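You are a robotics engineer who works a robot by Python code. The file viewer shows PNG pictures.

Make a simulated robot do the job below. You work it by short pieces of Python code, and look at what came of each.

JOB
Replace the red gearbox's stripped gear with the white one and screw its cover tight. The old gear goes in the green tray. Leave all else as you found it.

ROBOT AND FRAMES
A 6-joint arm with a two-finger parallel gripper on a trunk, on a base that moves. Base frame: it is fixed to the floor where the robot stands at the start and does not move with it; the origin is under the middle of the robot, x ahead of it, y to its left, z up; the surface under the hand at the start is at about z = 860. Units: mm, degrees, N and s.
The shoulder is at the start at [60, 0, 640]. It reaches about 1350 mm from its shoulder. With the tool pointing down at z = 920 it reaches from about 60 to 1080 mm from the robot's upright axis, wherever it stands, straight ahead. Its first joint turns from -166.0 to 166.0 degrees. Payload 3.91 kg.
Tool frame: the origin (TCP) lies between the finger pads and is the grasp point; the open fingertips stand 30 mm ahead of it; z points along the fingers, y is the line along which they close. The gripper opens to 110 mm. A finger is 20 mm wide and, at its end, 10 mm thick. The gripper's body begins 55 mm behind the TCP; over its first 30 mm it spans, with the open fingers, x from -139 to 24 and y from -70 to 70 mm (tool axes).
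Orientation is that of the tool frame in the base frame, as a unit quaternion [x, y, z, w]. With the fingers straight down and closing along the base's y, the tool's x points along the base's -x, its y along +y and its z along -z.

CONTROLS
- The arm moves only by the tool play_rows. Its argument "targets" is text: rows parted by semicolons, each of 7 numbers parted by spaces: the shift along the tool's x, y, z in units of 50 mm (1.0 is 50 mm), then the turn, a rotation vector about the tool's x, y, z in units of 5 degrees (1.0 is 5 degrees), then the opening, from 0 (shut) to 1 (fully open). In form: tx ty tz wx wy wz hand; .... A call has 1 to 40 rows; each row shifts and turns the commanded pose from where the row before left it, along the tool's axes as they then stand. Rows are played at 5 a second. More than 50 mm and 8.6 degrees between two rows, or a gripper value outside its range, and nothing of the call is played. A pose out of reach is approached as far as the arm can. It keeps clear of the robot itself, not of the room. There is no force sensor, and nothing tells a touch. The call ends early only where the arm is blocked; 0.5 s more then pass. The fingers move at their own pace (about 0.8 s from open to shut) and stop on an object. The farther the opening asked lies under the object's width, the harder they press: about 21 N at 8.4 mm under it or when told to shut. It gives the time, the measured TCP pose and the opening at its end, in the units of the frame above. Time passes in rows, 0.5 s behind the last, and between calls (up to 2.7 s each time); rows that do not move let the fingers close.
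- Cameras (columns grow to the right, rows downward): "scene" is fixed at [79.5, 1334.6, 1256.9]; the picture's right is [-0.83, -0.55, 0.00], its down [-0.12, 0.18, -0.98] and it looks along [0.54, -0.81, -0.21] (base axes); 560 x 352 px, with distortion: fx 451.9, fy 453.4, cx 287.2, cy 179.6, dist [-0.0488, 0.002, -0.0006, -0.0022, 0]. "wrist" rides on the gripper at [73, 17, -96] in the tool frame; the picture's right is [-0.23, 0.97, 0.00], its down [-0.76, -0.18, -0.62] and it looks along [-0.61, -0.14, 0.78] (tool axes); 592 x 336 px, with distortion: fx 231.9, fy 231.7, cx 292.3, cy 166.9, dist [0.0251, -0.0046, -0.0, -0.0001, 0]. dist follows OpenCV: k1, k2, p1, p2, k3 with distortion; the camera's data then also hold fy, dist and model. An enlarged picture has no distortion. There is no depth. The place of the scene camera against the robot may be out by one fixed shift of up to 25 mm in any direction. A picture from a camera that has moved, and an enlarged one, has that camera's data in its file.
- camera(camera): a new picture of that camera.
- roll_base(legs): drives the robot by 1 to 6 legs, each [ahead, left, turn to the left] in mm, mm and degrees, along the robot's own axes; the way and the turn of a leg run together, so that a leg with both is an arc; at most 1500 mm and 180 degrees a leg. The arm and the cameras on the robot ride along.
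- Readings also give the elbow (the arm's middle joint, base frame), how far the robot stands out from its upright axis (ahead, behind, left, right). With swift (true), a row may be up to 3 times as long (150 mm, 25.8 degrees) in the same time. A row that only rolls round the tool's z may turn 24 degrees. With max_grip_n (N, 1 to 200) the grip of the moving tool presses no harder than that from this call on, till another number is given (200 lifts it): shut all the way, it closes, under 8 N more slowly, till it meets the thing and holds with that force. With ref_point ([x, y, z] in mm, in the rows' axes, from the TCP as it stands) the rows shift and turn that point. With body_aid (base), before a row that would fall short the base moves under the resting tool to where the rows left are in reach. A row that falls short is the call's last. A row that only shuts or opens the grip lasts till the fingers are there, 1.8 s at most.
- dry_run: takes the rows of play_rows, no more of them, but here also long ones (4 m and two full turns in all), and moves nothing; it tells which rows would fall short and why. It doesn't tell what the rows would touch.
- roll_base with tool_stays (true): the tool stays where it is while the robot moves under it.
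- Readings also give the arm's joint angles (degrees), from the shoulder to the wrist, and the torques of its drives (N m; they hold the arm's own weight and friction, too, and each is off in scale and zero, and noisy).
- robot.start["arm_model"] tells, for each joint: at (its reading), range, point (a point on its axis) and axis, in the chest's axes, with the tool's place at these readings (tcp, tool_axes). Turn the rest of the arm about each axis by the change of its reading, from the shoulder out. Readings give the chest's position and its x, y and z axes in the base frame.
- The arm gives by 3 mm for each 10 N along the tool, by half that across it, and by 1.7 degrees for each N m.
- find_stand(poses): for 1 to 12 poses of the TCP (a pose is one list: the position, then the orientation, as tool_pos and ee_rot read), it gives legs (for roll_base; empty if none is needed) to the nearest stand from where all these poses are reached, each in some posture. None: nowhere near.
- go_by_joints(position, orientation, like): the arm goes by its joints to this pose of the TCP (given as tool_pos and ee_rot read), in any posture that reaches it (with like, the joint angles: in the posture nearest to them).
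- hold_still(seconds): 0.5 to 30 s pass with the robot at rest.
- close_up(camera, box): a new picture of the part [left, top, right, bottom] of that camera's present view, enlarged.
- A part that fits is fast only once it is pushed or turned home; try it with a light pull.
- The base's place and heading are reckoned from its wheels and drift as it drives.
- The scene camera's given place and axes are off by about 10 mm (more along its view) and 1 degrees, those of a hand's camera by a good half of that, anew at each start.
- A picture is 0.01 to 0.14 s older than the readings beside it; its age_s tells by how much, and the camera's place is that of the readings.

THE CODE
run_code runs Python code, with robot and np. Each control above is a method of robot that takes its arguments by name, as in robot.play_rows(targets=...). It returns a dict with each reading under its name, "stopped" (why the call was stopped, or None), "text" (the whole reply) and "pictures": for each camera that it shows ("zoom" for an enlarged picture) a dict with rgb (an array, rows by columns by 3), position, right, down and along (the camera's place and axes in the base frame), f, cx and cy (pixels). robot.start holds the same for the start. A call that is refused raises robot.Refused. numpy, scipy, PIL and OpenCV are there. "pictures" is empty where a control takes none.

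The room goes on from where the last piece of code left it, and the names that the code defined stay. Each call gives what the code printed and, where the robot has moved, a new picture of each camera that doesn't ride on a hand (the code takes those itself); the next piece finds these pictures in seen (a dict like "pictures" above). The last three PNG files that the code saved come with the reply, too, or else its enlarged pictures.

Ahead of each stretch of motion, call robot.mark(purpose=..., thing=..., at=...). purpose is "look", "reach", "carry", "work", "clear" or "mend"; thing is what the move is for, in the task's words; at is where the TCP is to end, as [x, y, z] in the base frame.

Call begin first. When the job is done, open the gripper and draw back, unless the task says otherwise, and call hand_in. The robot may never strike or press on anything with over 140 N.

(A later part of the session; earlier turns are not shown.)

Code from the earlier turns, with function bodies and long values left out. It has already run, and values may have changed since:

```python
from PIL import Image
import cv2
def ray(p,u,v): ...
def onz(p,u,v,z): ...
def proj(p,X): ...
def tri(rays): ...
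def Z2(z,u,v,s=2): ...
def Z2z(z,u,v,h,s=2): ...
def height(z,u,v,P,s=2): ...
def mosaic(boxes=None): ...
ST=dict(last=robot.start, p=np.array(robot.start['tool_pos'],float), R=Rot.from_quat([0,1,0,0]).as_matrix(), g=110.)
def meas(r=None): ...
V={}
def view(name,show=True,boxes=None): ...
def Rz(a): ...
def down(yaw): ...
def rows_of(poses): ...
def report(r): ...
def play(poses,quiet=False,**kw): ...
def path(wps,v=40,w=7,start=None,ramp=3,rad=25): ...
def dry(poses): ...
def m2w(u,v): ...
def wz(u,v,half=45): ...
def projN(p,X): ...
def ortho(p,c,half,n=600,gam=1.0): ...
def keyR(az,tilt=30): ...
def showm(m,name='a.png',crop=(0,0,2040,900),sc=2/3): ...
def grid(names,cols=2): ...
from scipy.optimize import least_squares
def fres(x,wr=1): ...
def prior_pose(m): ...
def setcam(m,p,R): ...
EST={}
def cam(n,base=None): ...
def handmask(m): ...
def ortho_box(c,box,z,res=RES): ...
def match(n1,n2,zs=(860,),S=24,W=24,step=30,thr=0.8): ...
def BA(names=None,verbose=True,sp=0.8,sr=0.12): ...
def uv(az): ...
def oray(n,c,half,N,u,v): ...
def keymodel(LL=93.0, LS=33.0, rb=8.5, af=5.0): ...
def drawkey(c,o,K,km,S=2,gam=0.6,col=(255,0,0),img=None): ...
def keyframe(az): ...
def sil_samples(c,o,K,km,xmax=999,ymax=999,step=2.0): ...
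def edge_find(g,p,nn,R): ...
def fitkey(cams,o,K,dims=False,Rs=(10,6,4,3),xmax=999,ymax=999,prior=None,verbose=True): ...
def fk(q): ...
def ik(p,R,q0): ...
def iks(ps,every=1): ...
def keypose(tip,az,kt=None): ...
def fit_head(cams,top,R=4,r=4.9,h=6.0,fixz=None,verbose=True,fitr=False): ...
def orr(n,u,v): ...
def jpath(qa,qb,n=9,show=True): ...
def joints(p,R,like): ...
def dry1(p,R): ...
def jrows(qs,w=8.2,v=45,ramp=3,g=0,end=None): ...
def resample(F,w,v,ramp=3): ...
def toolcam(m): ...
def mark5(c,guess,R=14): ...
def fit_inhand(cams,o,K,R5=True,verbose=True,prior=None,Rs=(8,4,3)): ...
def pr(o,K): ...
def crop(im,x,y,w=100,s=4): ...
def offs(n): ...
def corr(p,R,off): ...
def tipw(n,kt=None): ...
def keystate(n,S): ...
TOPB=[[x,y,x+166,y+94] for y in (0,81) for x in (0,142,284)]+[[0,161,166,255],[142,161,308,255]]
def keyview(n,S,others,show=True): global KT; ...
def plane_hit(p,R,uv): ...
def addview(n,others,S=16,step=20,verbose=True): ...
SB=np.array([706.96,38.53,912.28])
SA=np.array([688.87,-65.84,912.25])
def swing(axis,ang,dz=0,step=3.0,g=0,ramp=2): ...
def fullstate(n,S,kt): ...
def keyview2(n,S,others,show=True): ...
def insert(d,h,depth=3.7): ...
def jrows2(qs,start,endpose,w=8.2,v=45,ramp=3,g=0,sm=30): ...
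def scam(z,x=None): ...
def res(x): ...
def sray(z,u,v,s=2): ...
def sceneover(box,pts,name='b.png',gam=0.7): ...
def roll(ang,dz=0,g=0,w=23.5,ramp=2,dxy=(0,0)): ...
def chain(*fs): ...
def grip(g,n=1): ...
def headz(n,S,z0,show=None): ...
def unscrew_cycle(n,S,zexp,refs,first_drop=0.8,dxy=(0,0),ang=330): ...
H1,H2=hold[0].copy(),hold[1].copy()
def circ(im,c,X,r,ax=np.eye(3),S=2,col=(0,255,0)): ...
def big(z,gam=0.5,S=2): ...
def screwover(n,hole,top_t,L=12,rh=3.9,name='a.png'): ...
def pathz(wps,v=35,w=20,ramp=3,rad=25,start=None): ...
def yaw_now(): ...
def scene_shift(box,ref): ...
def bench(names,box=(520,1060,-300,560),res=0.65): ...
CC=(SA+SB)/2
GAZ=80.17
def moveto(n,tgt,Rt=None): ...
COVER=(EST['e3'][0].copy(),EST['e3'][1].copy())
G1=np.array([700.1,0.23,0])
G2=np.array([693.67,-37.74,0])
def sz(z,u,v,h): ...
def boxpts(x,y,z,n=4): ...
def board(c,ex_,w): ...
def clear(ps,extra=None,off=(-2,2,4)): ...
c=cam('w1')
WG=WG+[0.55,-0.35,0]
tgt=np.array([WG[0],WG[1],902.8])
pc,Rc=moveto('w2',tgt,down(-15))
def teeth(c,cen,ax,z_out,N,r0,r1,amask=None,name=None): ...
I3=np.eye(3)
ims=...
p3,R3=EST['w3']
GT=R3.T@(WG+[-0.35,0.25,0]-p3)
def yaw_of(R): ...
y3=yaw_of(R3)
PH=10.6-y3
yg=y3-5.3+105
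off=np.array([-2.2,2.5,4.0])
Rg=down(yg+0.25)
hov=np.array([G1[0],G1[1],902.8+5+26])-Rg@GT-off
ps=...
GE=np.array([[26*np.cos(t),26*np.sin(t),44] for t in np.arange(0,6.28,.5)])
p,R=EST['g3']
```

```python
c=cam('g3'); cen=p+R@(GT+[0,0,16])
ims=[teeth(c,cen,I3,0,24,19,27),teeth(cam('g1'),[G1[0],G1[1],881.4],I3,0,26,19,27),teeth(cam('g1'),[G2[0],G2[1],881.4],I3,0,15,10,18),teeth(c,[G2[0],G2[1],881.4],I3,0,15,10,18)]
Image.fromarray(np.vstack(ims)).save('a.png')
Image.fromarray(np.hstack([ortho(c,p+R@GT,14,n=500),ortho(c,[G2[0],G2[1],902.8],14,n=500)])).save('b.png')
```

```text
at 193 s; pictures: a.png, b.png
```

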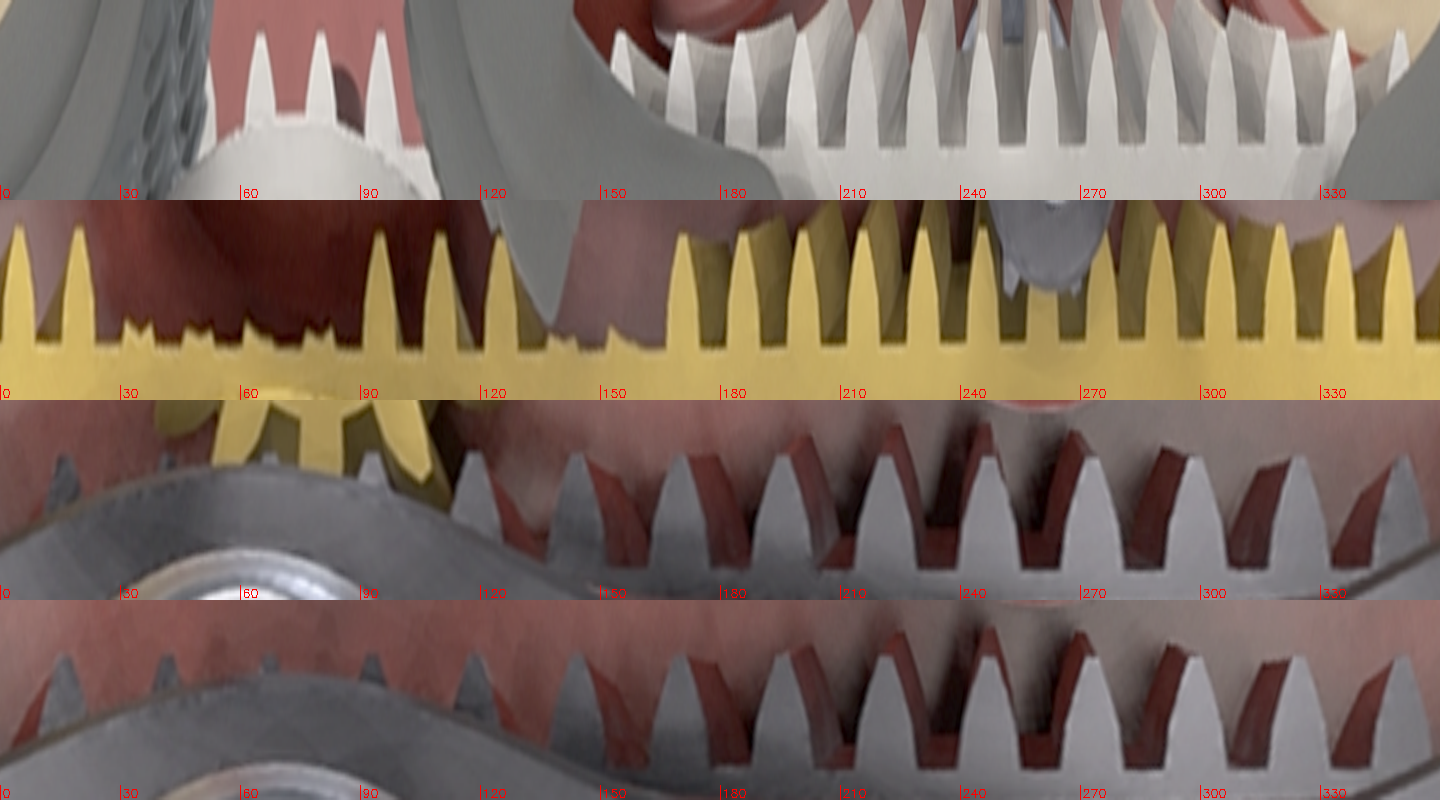

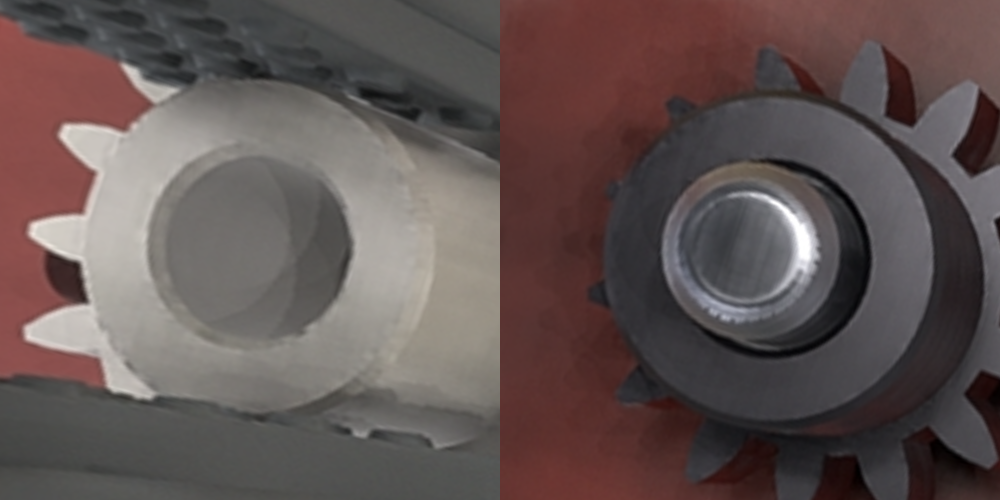

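```python
p,R=ST['p'].copy(),ST['R'].copy(); d=np.array([-0.95,-0.55,0])
robot.mark(purpose='work',thing='white gear onto its shaft',at=[G1[0],G1[1],915.0])
play([(p+d*min(1,z/3)+[0,0,-z],R,0) for z in(1.5,3.2,4.8,6.5,8.5,11.5,15.5,20,24,26)])
view('g4',show=False,boxes=TOPB); addview('g4',['g3','g2'])
p,R=EST['g4']; print('gear bottom',p+R@(GT+[0,0,26])-G1,'phase',(yaw_of(R)+PH)%15)
showm(V['g4'],crop=(600,0,1400,750),sc=1)
z=sceneover([335,172,375,197],[p+R@(GT+[0,0,26]),p+R@GT],name='b.png')
```

```text
t 195.3 pos [700.4   1.7 926.2] dev [-1.26  3.57  4.77] drot [ 0.15 -0.17 -0.12] grip 18.7 stop None
   q [-0.1, 4.6, 0.0, 99.9, 0.1, 75.1, -84.6] tau [0.83, -32.22, 0.32, -22.01, 0.61, 0.66, 0.15]
g4 n 1137 med 0.08 est-cmd [-1.49  3.01  4.22] [ 0.02 -0.14 -0.16]
gear bottom [ -0.14  -0.02 882.02] phase 5.387895706383247
at 195 s; pictures: scene, a.png, b.png
```

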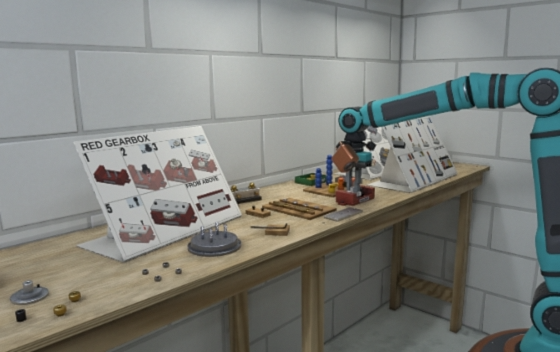

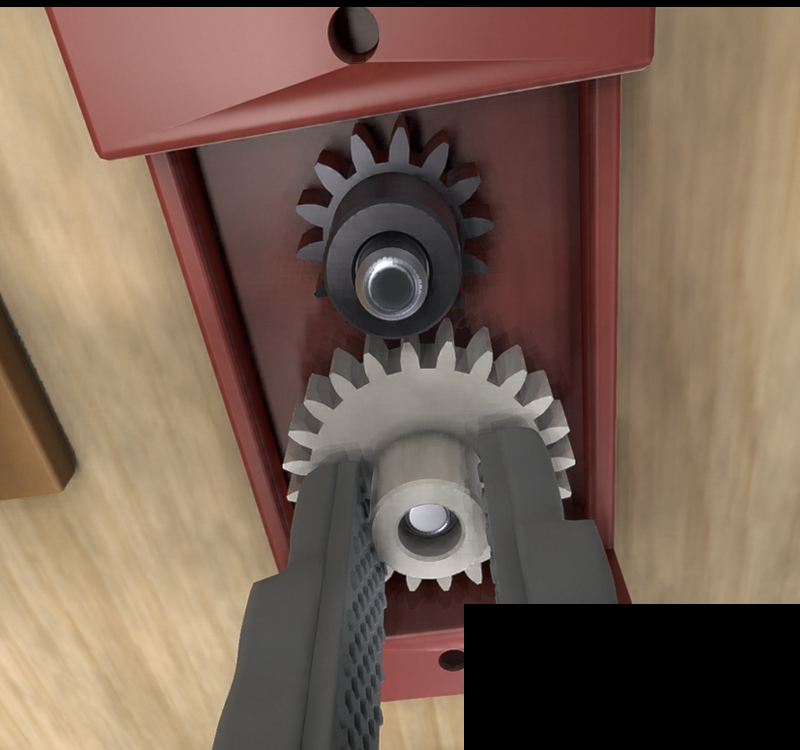

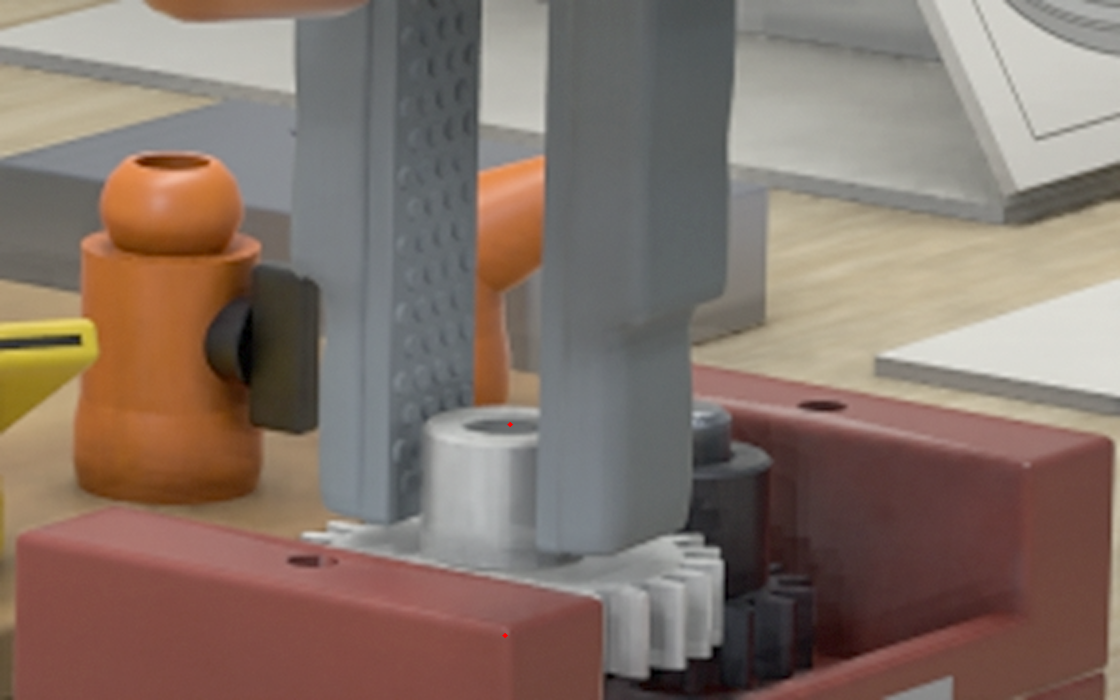

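```python
p,R=ST['p'].copy(),ST['R'].copy()
play([(p+[0.05,0,-z],R,0) for z in(1,2.5,4.5,7,9.3,10.8,11.5,11.5)]+[(p+[0.05,0,-11.5],R,32)])
view('g5',show=False,boxes=TOPB); addview('g5',['g3','g2'])
p,R=EST['g5']; print('tcp',p,'gear bottom by grip',p+R@(GT+[0,0,26])-G1)
showm(V['g5'],crop=(600,0,1400,750),sc=1)
z=sceneover([330,175,382,208],[G1+[0,0,897.4],G2+[0,0,897.4]],name='b.png')
c=cam('g5')
Image.fromarray(np.vstack([teeth(c,[G1[0],G1[1],881.4],I3,0,24,19,27),teeth(cam('g2'),[G1[0],G1[1],881.4],I3,0,26,19,27),teeth(c,[G2[0],G2[1],881.4],I3,0,15,10,18)])).save('c.png')
```

```text
t 197.5 pos [699.6   1.4 914.2] dev [-2.11  3.27  4.27] drot [-0.23  0.25 -0.12] grip 31.8 stop None
   q [-0.2, 5.1, 0.0, 100.7, -0.2, 74.3, -84.5] tau [1.12, -31.28, 0.27, -22.87, 0.48, 0.38, 0.26]
g5 n 934 med 0.08 est-cmd [-1.02  3.19  3.69] [-0.25  0.27 -0.16]
tcp [700.69   1.32 913.62] gear bottom by grip [  0.07  -0.05 870.  ]
at 198 s; pictures: scene, a.png, b.png, c.png
```

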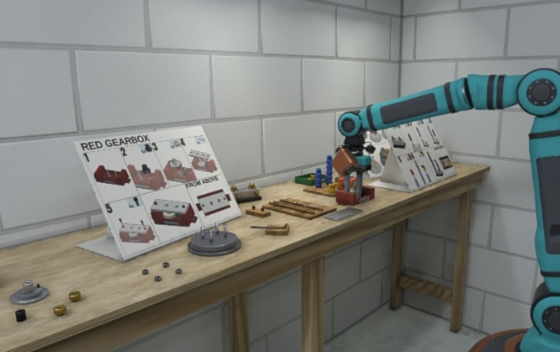

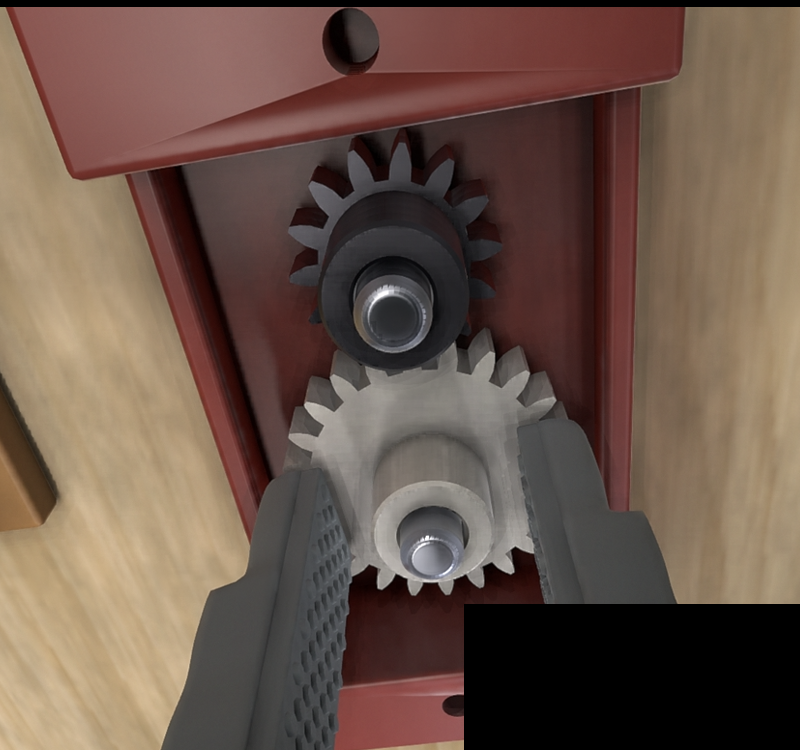

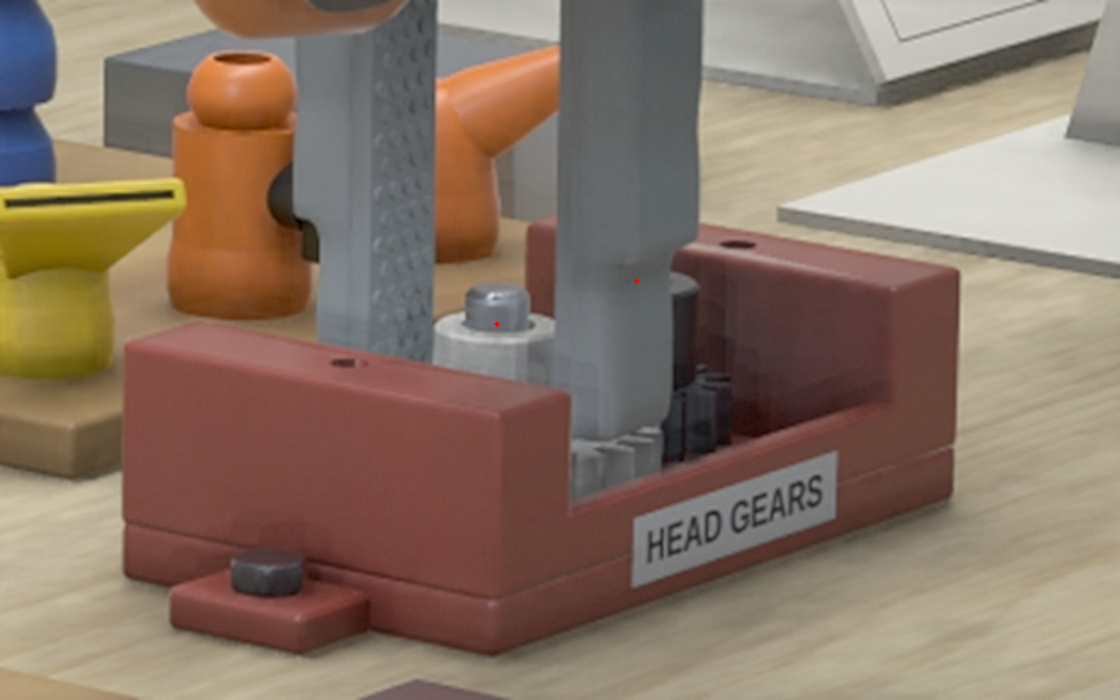

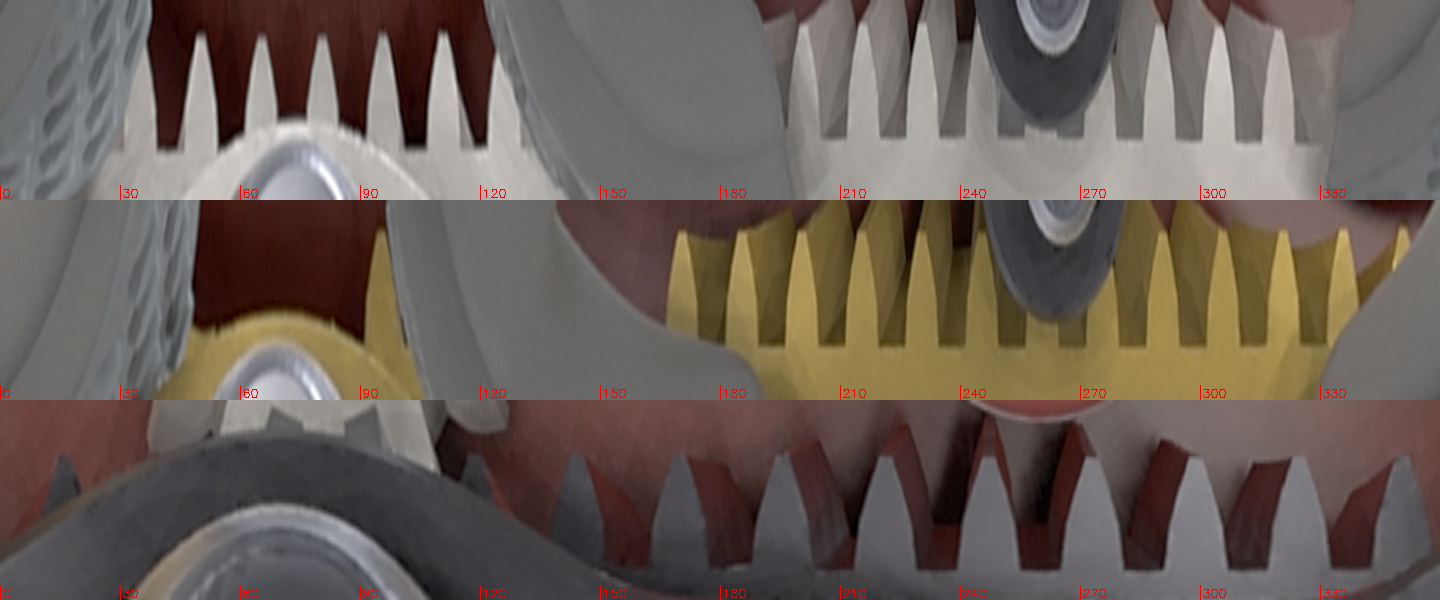

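```python
p,R=ST['p'].copy(),ST['R'].copy(); off=(np.array([-1.3,3.6,3.9]),Rz(-0.3))
pc,Rc=corr(COVER[0]+[0,0,12],COVER[1],off)
robot.mark(purpose='reach',thing='gearbox cover',at=list(COVER[0]))
ps=path([(p+[0,0,40],R,34),(np.array([pc[0]+3,pc[1]-12,p[2]+38]),Rc,60),(pc,Rc,60)],v=28,rad=16)
play(ps)
view('e4',show=False); addview('e4',['e3','c1','c3','e1'],S=20); print(EST['e4'][0]-COVER[0],yaw_of(EST['e4'][1]),yaw_of(COVER[1]))
Image.fromarray(np.hstack([ortho(cam(n),[COVER[0][0],COVER[0][1],867.5],70,n=700,gam=0.8) for n in('e3','e4')])).save('a.png')
z=sceneover([330,175,382,208],[G1+[0,0,897.4],G2+[0,0,897.4]],name='b.png')
```

```text
t 200.3 pos [653.2 162.6 904.9] dev [-1.62  4.35  5.52] drot [ 0.03 -0.19 -0.34] grip 59.8 stop None
   q [-15.4, 2.7, 0.0, 104.5, -0.3, 72.5, -64.4] tau [1.33, -28.96, -0.08, -21.97, 0.43, 0.0, 0.05]
e4 n 541 med 0.15 est-cmd [-1.34  3.32  4.44] [-0.02 -0.21 -0.39]
[-0.04 -0.28 12.54] 79.81626744819677 79.903843585806
at 200 s; pictures: scene, a.png, b.png
```

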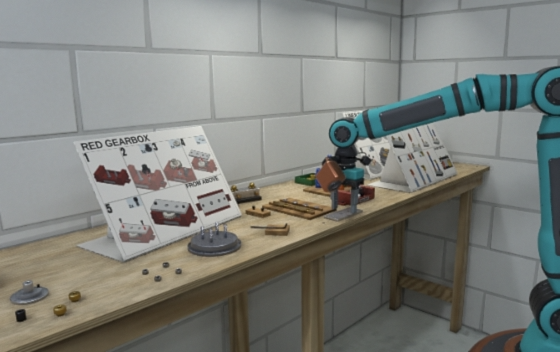

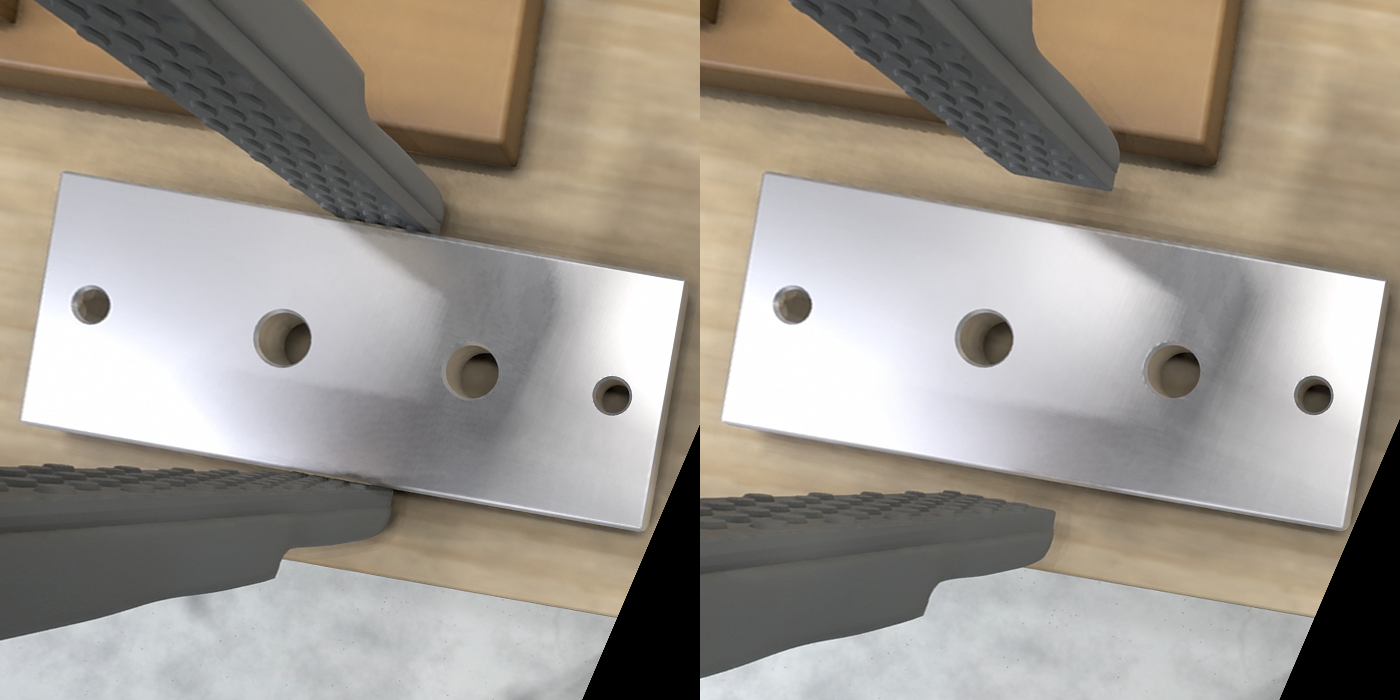

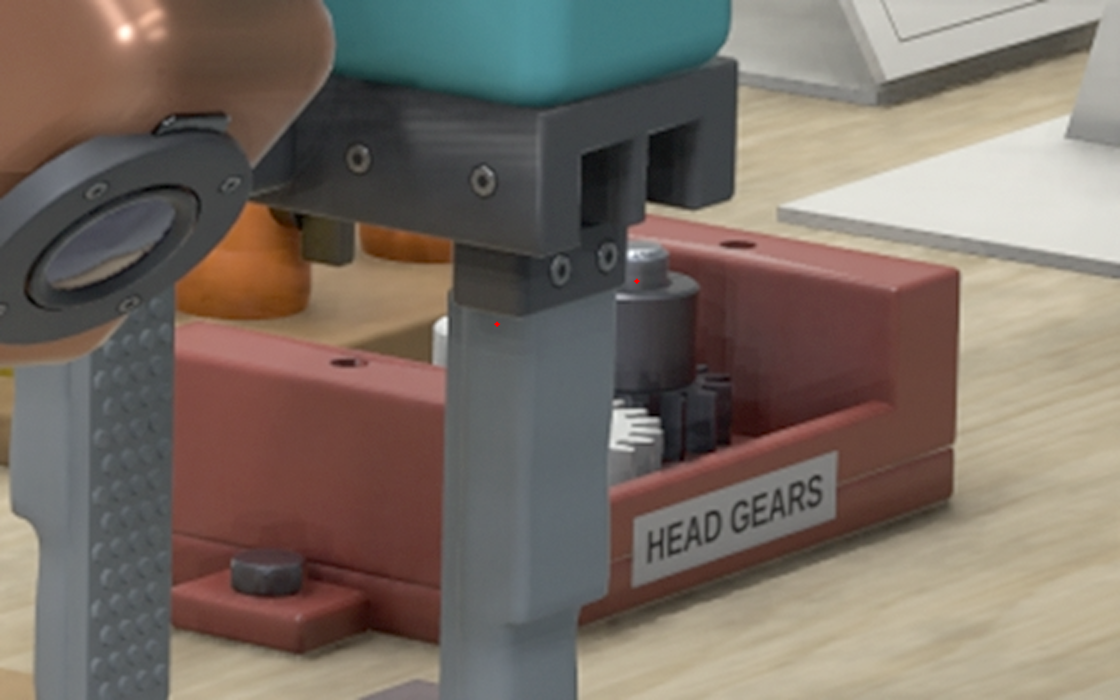

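```python
pc,Rc=moveto('e4',COVER[0]+[0,-0.2,0],COVER[1])
play(chain(lambda:path([(pc,Rc,59)],v=7,ramp=2),lambda:grip(59,1),lambda:grip(0,1)))
view('e5',show=False); addview('e5',['e3','e4']); print(EST['e5'][0]-COVER[0])
p,R=ST['p'].copy(),ST['R'].copy(); off=(np.array([-1.7,2.3,4.4]),Rz(-0.35))
ph,Rh=corr(np.array([CC[0],CC[1],938.5]),down(GAZ),off)
robot.mark(purpose='carry',thing='gearbox cover onto the gearbox',at=[CC[0],CC[1],930])
ps=[(p+[0,0,3],R,0)]
ps+=path([(p+[0,0,62],R,0),(ph+[-1,4,14],Rh,0),(ph,Rh,0)],v=28,rad=14,start=ps[-1])
play(ps)
view('e6',show=False); addview('e6',['e1','e2','g1','g3']); p,R=EST['e6']; print(p-CC,yaw_of(R))
def fit_circle(c,X,r,inside_dark=True,R=5,ang=None,name=''):
    g=cv2.cvtColor(c['rgb'],cv2.COLOR_RGB2GRAY).astype(float); X=np.array(X,float); th=np.radians(np.arange(0,360,6))
    if not inside_dark: g=255-g
    for RR in(R*1.6,R):
        P=[]
        for t in th:
            e=np.array([np.cos(t),np.sin(t),0]); q=projN(c,X+r*e); d=projN(c,X+(r+.1)*e)-q; f=edge_find(g,q,d/np.linalg.norm(d),RR)
            if f is not None: P.append(onz(c,f[0],f[1],X[2])[:2])
        P=np.array(P); s=least_squares(lambda x:np.linalg.norm(P-x[:2],axis=1)-x[2],[X[0],X[1],r],loss='cauchy',f_scale=0.05); X[:2]=s.x[:2]; r=s.x[2]
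    print('  ',name,X,'r',round(r,2),'n',len(P),'med',np.median(abs(s.fun)).round(3)); return X
zc=867.5+p[2]-EST['e5'][0][2]
for n,zz in(('e1',906.35),('e6',zc)):
    a=fit_circle(cam(n),[SA[0],SA[1],zz],3.85,name=n+' A'); b=fit_circle(cam(n),[SB[0],SB[1],zz],3.85,name=n+' B'); print('   centre',(a+b)/2-CC,'az',np.degrees(np.arctan2(b[1]-a[1],b[0]-a[0])),np.linalg.norm(a-b))
Image.fromarray(ortho(cam('e6'),[CC[0],CC[1],zc],75,n=900,gam=0.8)).save('b.png')
```

```text
t 202.3 pos [654.5 161.8 891.6] dev [-0.35  3.47  4.76] drot [ 0.22  0.24 -0.11] grip 51.8 stop None
   q [-15.2, 3.3, 0.0, 105.2, 0.2, 71.8, -65.1] tau [1.1, -28.42, 0.56, -21.31, 0.37, 0.15, 0.16]
e5 n 700 med 0.33 est-cmd [-1.49  3.17  5.27] [-0.16  0.4  -0.02]
[-0.15 -0.35  0.83]
t 205.3 pos [697.6 -12.9 940.2] dev [-2.01  3.05  6.1 ] drot [-0.13  0.34 -0.18] grip 51.8 stop None
   q [1.2, 4.5, 0.0, 98.7, -0.1, 77.0, -81.4] tau [0.7, -30.81, 0.37, -23.35, 0.41, 0.16, 0.22]
e6 n 2456 med 0.11 est-cmd [-1.22  2.53  4.96] [-0.18  0.34 -0.28]
[ 0.48  0.23 26.8 ] 80.23698922807095
   e1 A [688.71 -65.54 906.35] r 3.96 n 60 med 0.004
   e1 B [706.84  38.8  906.35] r 3.92 n 60 med 0.012
   centre [-0.14  0.29 -5.91] az 80.13932218611892 105.91293788564602
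   e6 A [689.13 -65.8  914.45] r 3.98 n 60 med 0.004
   e6 B [707.35  38.78 914.45] r 3.92 n 60 med 0.019
   centre [0.32 0.15 2.19] az 80.11596978152332 106.1517661937093
at 205 s; pictures: scene, b.png
```

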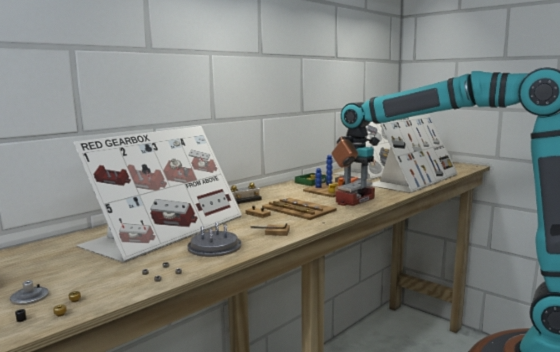

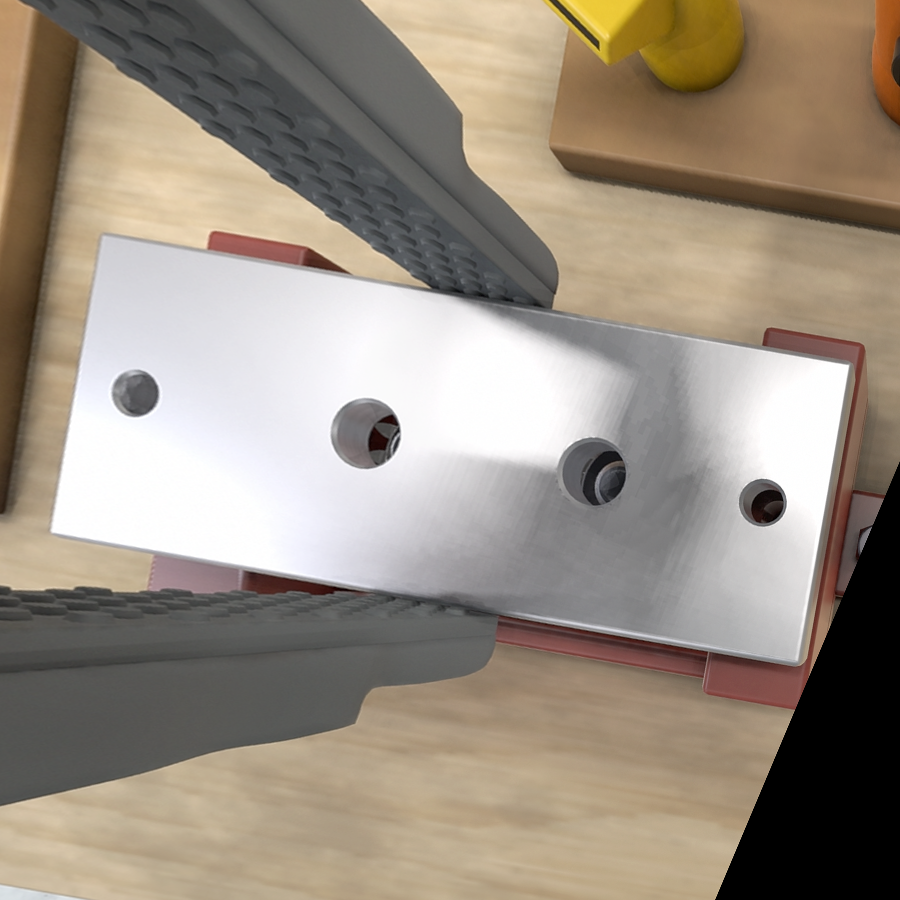

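```python
p,R=ST['p'].copy(),ST['R'].copy(); d=np.array([-0.4,-0.05,0])
play([(p+d*min(1,z/2)+[0,0,-z],R,0) for z in(1,2.2,3.6,5.2,6.8,8,8.8,8.8)]+[(p+d+[0,0,-8.8],R,62)])
view('e7',show=False); addview('e7',['e1','e2','g1','g3']); p,R=EST['e7']; print(p-CC,yaw_of(R))
a=fit_circle(cam('e7'),[SA[0],SA[1],906.35],3.9,name='A'); b=fit_circle(cam('e7'),[SB[0],SB[1],906.35],3.9,name='B'); print(a-SA,b-SB,np.linalg.norm(a-b))
Image.fromarray(ortho(cam('e7'),[CC[0],CC[1],906.35],75,n=900,gam=0.8)).save('a.png')
z=sceneover([330,175,382,208],[[SA[0],SA[1],906.35],[SB[0],SB[1],906.35]],name='b.png')
```

```text
t 207.4 pos [697.4 -14.1 930.4] dev [-1.81  1.9   5.1 ] drot [ 0.16 -0.01 -0.18] grip 61.7 stop None
   q [1.3, 4.4, 0.0, 99.8, 0.2, 75.6, -81.6] tau [1.77, -29.43, -0.15, -22.99, 0.49, 0.25, 0.26]
e7 n 2120 med 0.16 est-cmd [-1.74  2.17  4.62] [ 0.19 -0.02 -0.31]
[-0.44 -0.18 17.66] 80.21307417886814
   A [688.38 -65.82 906.35] r 3.96 n 60 med 0.007
   B [706.62  38.53 906.35] r 3.93 n 60 med 0.018
[-0.49  0.02 -5.9 ] [-0.34 -0.   -5.93] 105.92995997981589
at 207 s; pictures: scene, a.png, b.png
```

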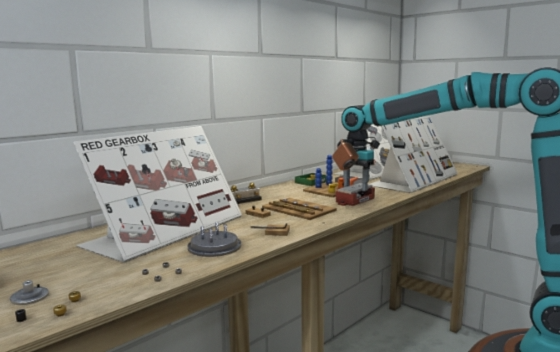

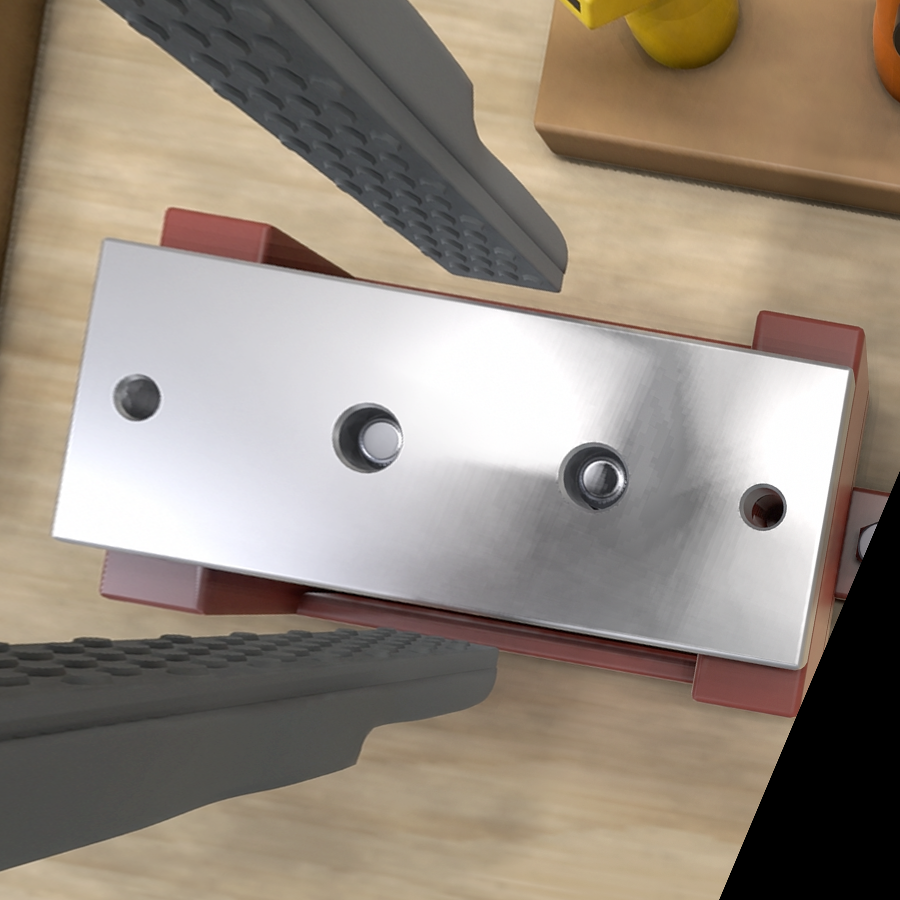

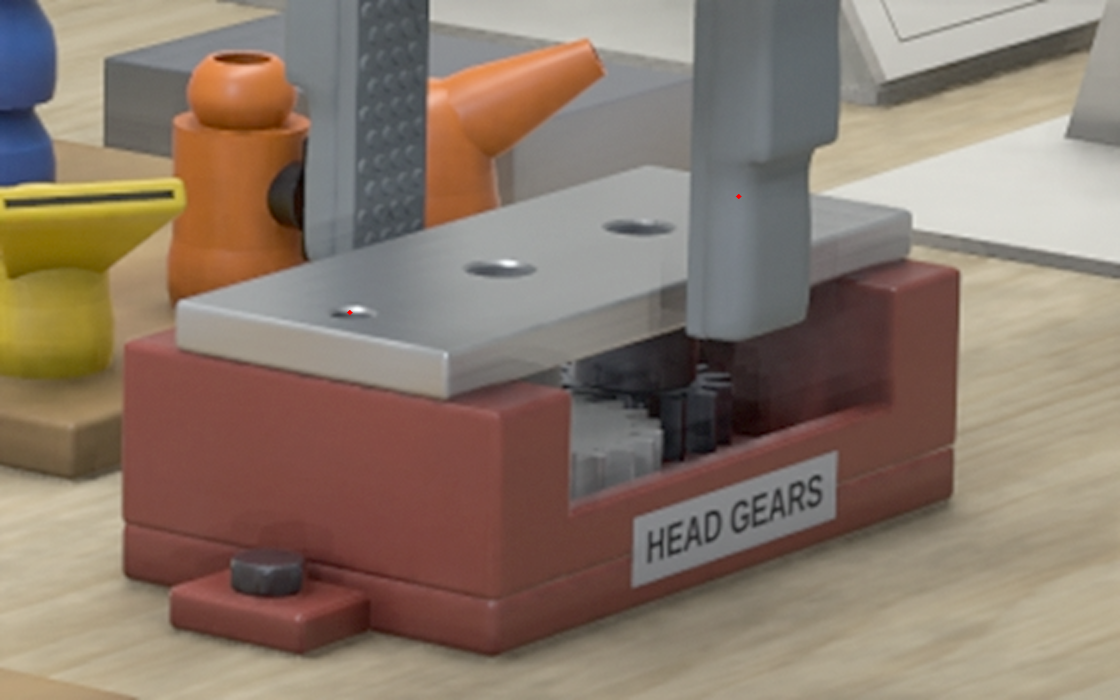

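```python
p,R=ST['p'].copy(),ST['R'].copy(); off=(np.array([-1.2,2.0,4.2]),Rz(-0.3))
ph,Rh=corr(np.array([H1[0],H1[1],918.5]),down(152),off)
robot.mark(purpose='reach',thing='left cover screw in the holder',at=[H1[0],H1[1],908])
ps=path([(p+[0,0,25],R,62),(p+[45,90,48],down(110),40),(ph+[-15,-28,42],down(150),17),(ph,Rh,16)],v=36,w=8,rad=22); clear(ps)
play(ps)
view('h5',show=False); addview('h5',['h1','h3','k1','k2'],S=20); p,R=EST['h5']; print(p-H1)
def topfit(n,X,name='a.png'):
    """centre of the head's top face from its countersink and outline, by eye on an overlay"""
    V[n+'_h']=z=wz(*m2w(*projN(cam(n),X))); return cam(n+'_h')
c=topfit('h5',[H1[0],H1[1],883.2]); 
T1=fit_head([c],[H1[0],H1[1],883.2],r=4.86,fixz=883.2,R=5)
Image.fromarray(np.hstack([ortho(c,[H1[0],H1[1],883.2],9,n=540,gam=0.5),ortho(cam('h3'),[H1[0],H1[1],883.2],9,n=540,gam=0.5)])).save('a.png')
z=sceneover([243,196,279,219],[H1,H2,H1+[0,0,10.1],H2+[0,0,10.1]])
```

```text
clearance {'hoses': (118, 0), 'liner': (286, 0), 'red': (35, 13), 'tall': (136, 0), 'short': (130, 0), 'back': (186, 13), 'right': (824, 0)}
t 211.4 pos [859.8 293.9 918.1] dev [-0.61  1.59  3.8 ] drot [0.03 0.11 0.04] grip 16.6 stop None
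   q [-20.3, 25.6, 0.0, 71.9, 0.0, 82.3, -132.0] tau [0.68, -52.99, 0.04, -22.25, 0.41, 0.33, 0.17]
h5 n 1032 med 0.09 est-cmd [-1.26  1.89  3.87] [ 0.06  0.09 -0.01]
[-0.06 -0.11 45.06]
head [859.04 293.85 883.2 ] r 4.86 n 39 med 0.27
at 211 s; pictures: scene, a.png, b.png
```

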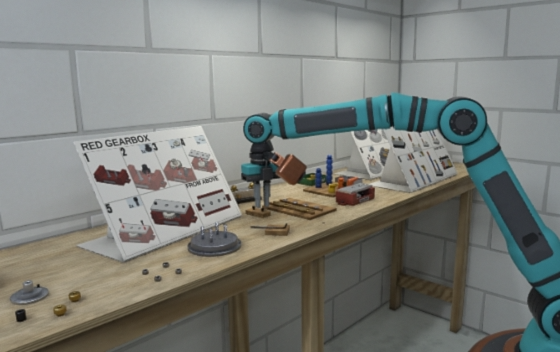

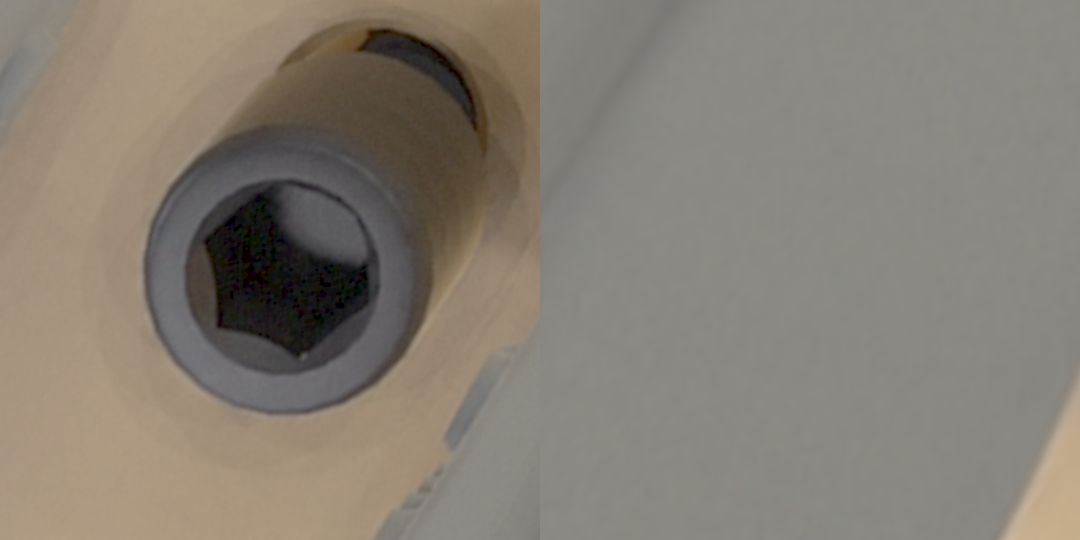

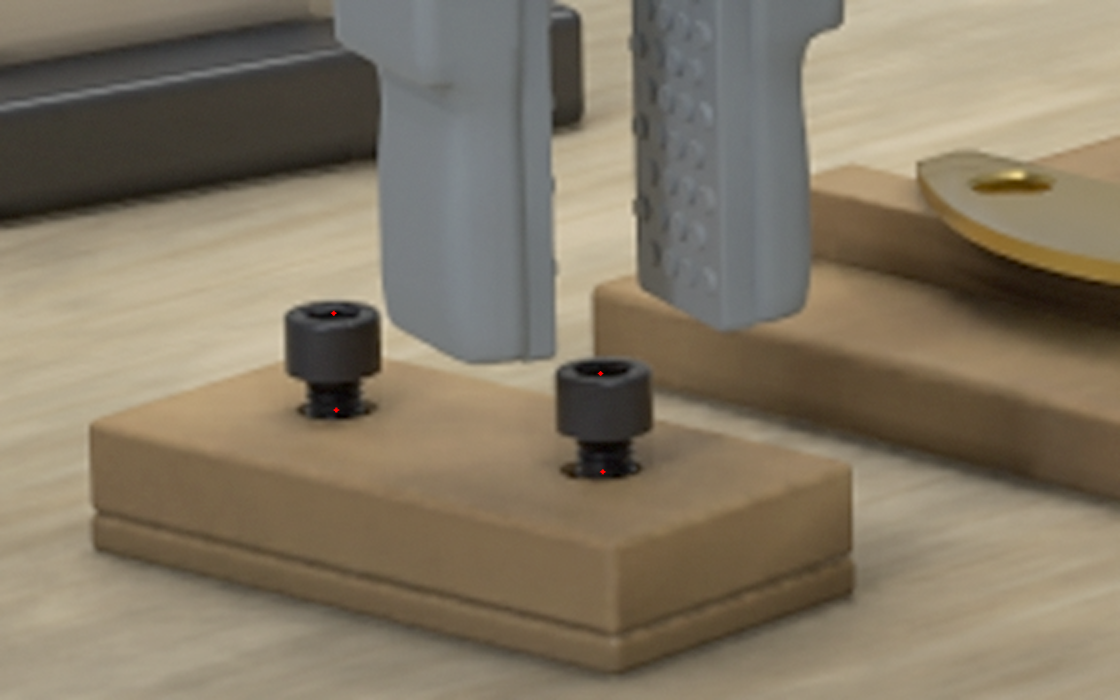

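```python
T1=np.array([H1[0]-0.12,H1[1]-0.52,883.45]); pc,Rc=moveto('h5',np.array([T1[0],T1[1],908.2]))
play(chain(lambda:path([(pc,Rc,15)],v=5,ramp=2),lambda:grip(15,1),lambda:grip(0,1)))
view('h6',show=False,boxes=TOPB); addview('h6',['h5','h1']); p,R=EST['h6']; top_t=R.T@(T1-p); print('top in tool',top_t)
p,R=ST['p'].copy(),ST['R'].copy(); off=(np.array([-2.0,2.4,4.6]),Rz(-0.25))
Rt=down(166); ph,Rh=corr(np.array([SB[0],SB[1],906.35+3.5+20])-Rt@top_t,Rt,off)
robot.mark(purpose='carry',thing='left cover screw to its hole',at=[SB[0],SB[1],943])
ps=[(p+[0,0,z],R,0) for z in(2,7,14)]
ps+=path([(p+[0,0,40],R,0),(ph+[8,15,22],down(165),0),(ph,Rh,0)],v=36,rad=18,start=ps[-1])
play(ps)
view('s1',show=False); addview('s1',['c1','c3','e1'])
hb=fit_circle(cam('s1'),[SA[0],SA[1],906.35],3.9,name='A')
HB=np.array([706.72,38.53,906.35]); screwover('s1',HB,top_t,L=14)
p,R=EST['s1']; z=sceneover([333,178,363,197],[p+R@(top_t+[0,0,20]),p+R@top_t,HB])
```

```text
t 212.9 pos [860.5 295.2 909. ] dev [0.15 3.3  4.67] drot [-0.17  0.28  0.04] grip 8.9 stop None
   q [-20.3, 25.7, 0.0, 72.7, 0.0, 81.5, -132.0] tau [0.54, -53.14, 0.23, -23.86, 0.2, 0.33, 0.24]
h6 n 588 med 0.07 est-cmd [-1.34  2.16  4.32] [-0.07  0.26 -0.01]
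top in tool [ 0.28  0.12 25.2 ]
t 216.9 pos [707.3  38.7 955.2] dev [-1.41  2.38  4.75] drot [ 0.35  0.07 -0.14] grip 8.9 stop None
   q [-3.3, 5.2, 0.0, 96.2, 0.3, 78.5, -162.8] tau [0.45, -32.35, 0.01, -22.05, 0.31, 0.35, 0.24]
s1 n 1440 med 0.06 est-cmd [-1.06  1.89  5.  ] [ 0.32  0.03 -0.2 ]
   A [688.79 -65.55 906.35] r 3.34 n 60 med 0.013
  tip-hole [ 1.16 -0.26  3.9 ]
at 217 s; pictures: scene, a.png, b.png
```

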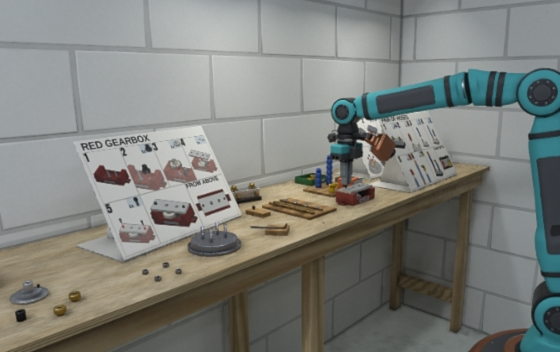

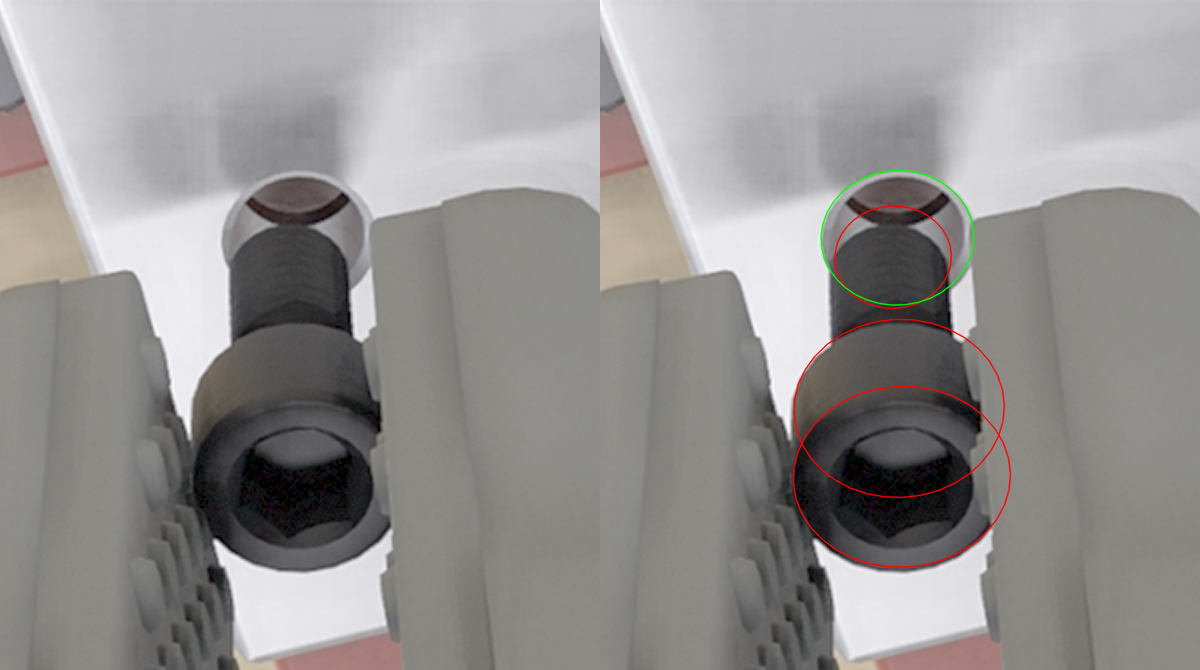

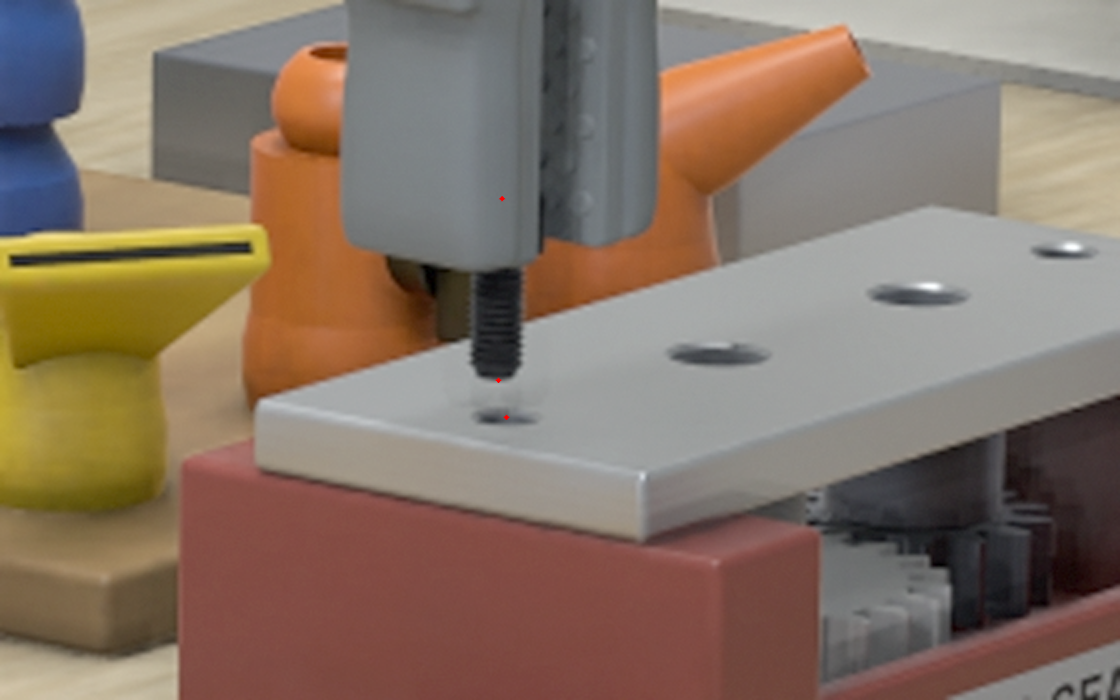

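```python
p,R=ST['p'].copy(),ST['R'].copy(); d=np.array([-1.1,0.15,0])
robot.mark(purpose='work',thing='screw in the left cover screw',at=[SB[0],SB[1],938])
play([(p+d*min(1,z/2.5)+[0,0,-z],R,0) for z in(1.2,2.6,4,5.8,8,10.3,12.2,13.4,14.0)])
view('s2',show=False,boxes=TOPB); addview('s2',['s1','c3']); print(EST['s2'][0]-SB); z_=headz('s2',SB,916.8,'a.png')
```

```text
t 218.9 pos [706.2  38.6 941.7] dev [-1.41  2.13  5.25] drot [ 0.24  0.09 -0.26] grip 8.8 stop None
   q [-3.4, 5.2, 0.0, 97.6, 0.3, 77.0, -162.7] tau [-0.49, -32.5, 0.73, -21.36, 0.63, 0.39, 0.23]
s2 n 1449 med 0.05 est-cmd [-1.57  2.1   5.01] [ 0.26  0.02 -0.21]
[-0.92  0.04 29.18]
  head top z 916.43 spread 0.07
at 219 s; pictures: scene, a.png
```

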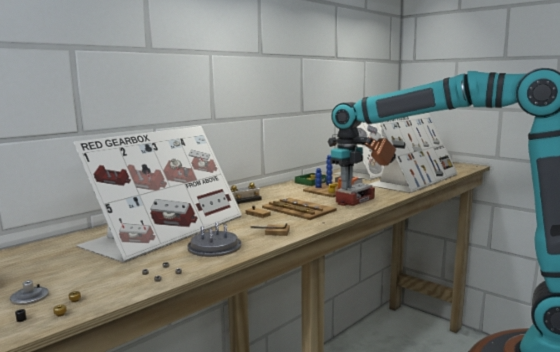

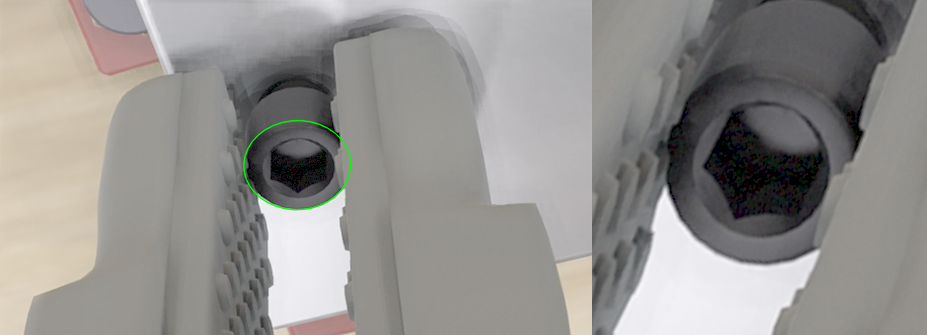

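```python
ps=chain(lambda:[(ST['p']+[0.5,0,-0.2],ST['R'].copy(),0)],lambda:roll(-330,dz=-1.1,dxy=(0.2,0)))
play(ps)
view('s3',show=False,boxes=TOPB); addview('s3',['c1','c2','s1']); print(EST['s3'][0]-SB); z_=headz('s3',SB,915.5,'a.png')
```

```text
t 222.9 pos [706.7  39.  940.6] dev [-1.61  2.53  5.45] drot [-0.06  0.45 -0.27] grip 8.6 stop None
   q [-3.5, 5.4, 0.0, 97.5, -0.2, 77.3, 167.4] tau [-0.82, -28.71, -0.27, -21.07, 0.88, -0.09, 0.17]
s3 n 1654 med 0.06 est-cmd [-1.85  1.86  5.27] [-0.14  0.34 -0.11]
[-0.5  -0.21 28.14]
  head top z 915.52 spread 0.05
at 223 s; pictures: scene, a.png
```

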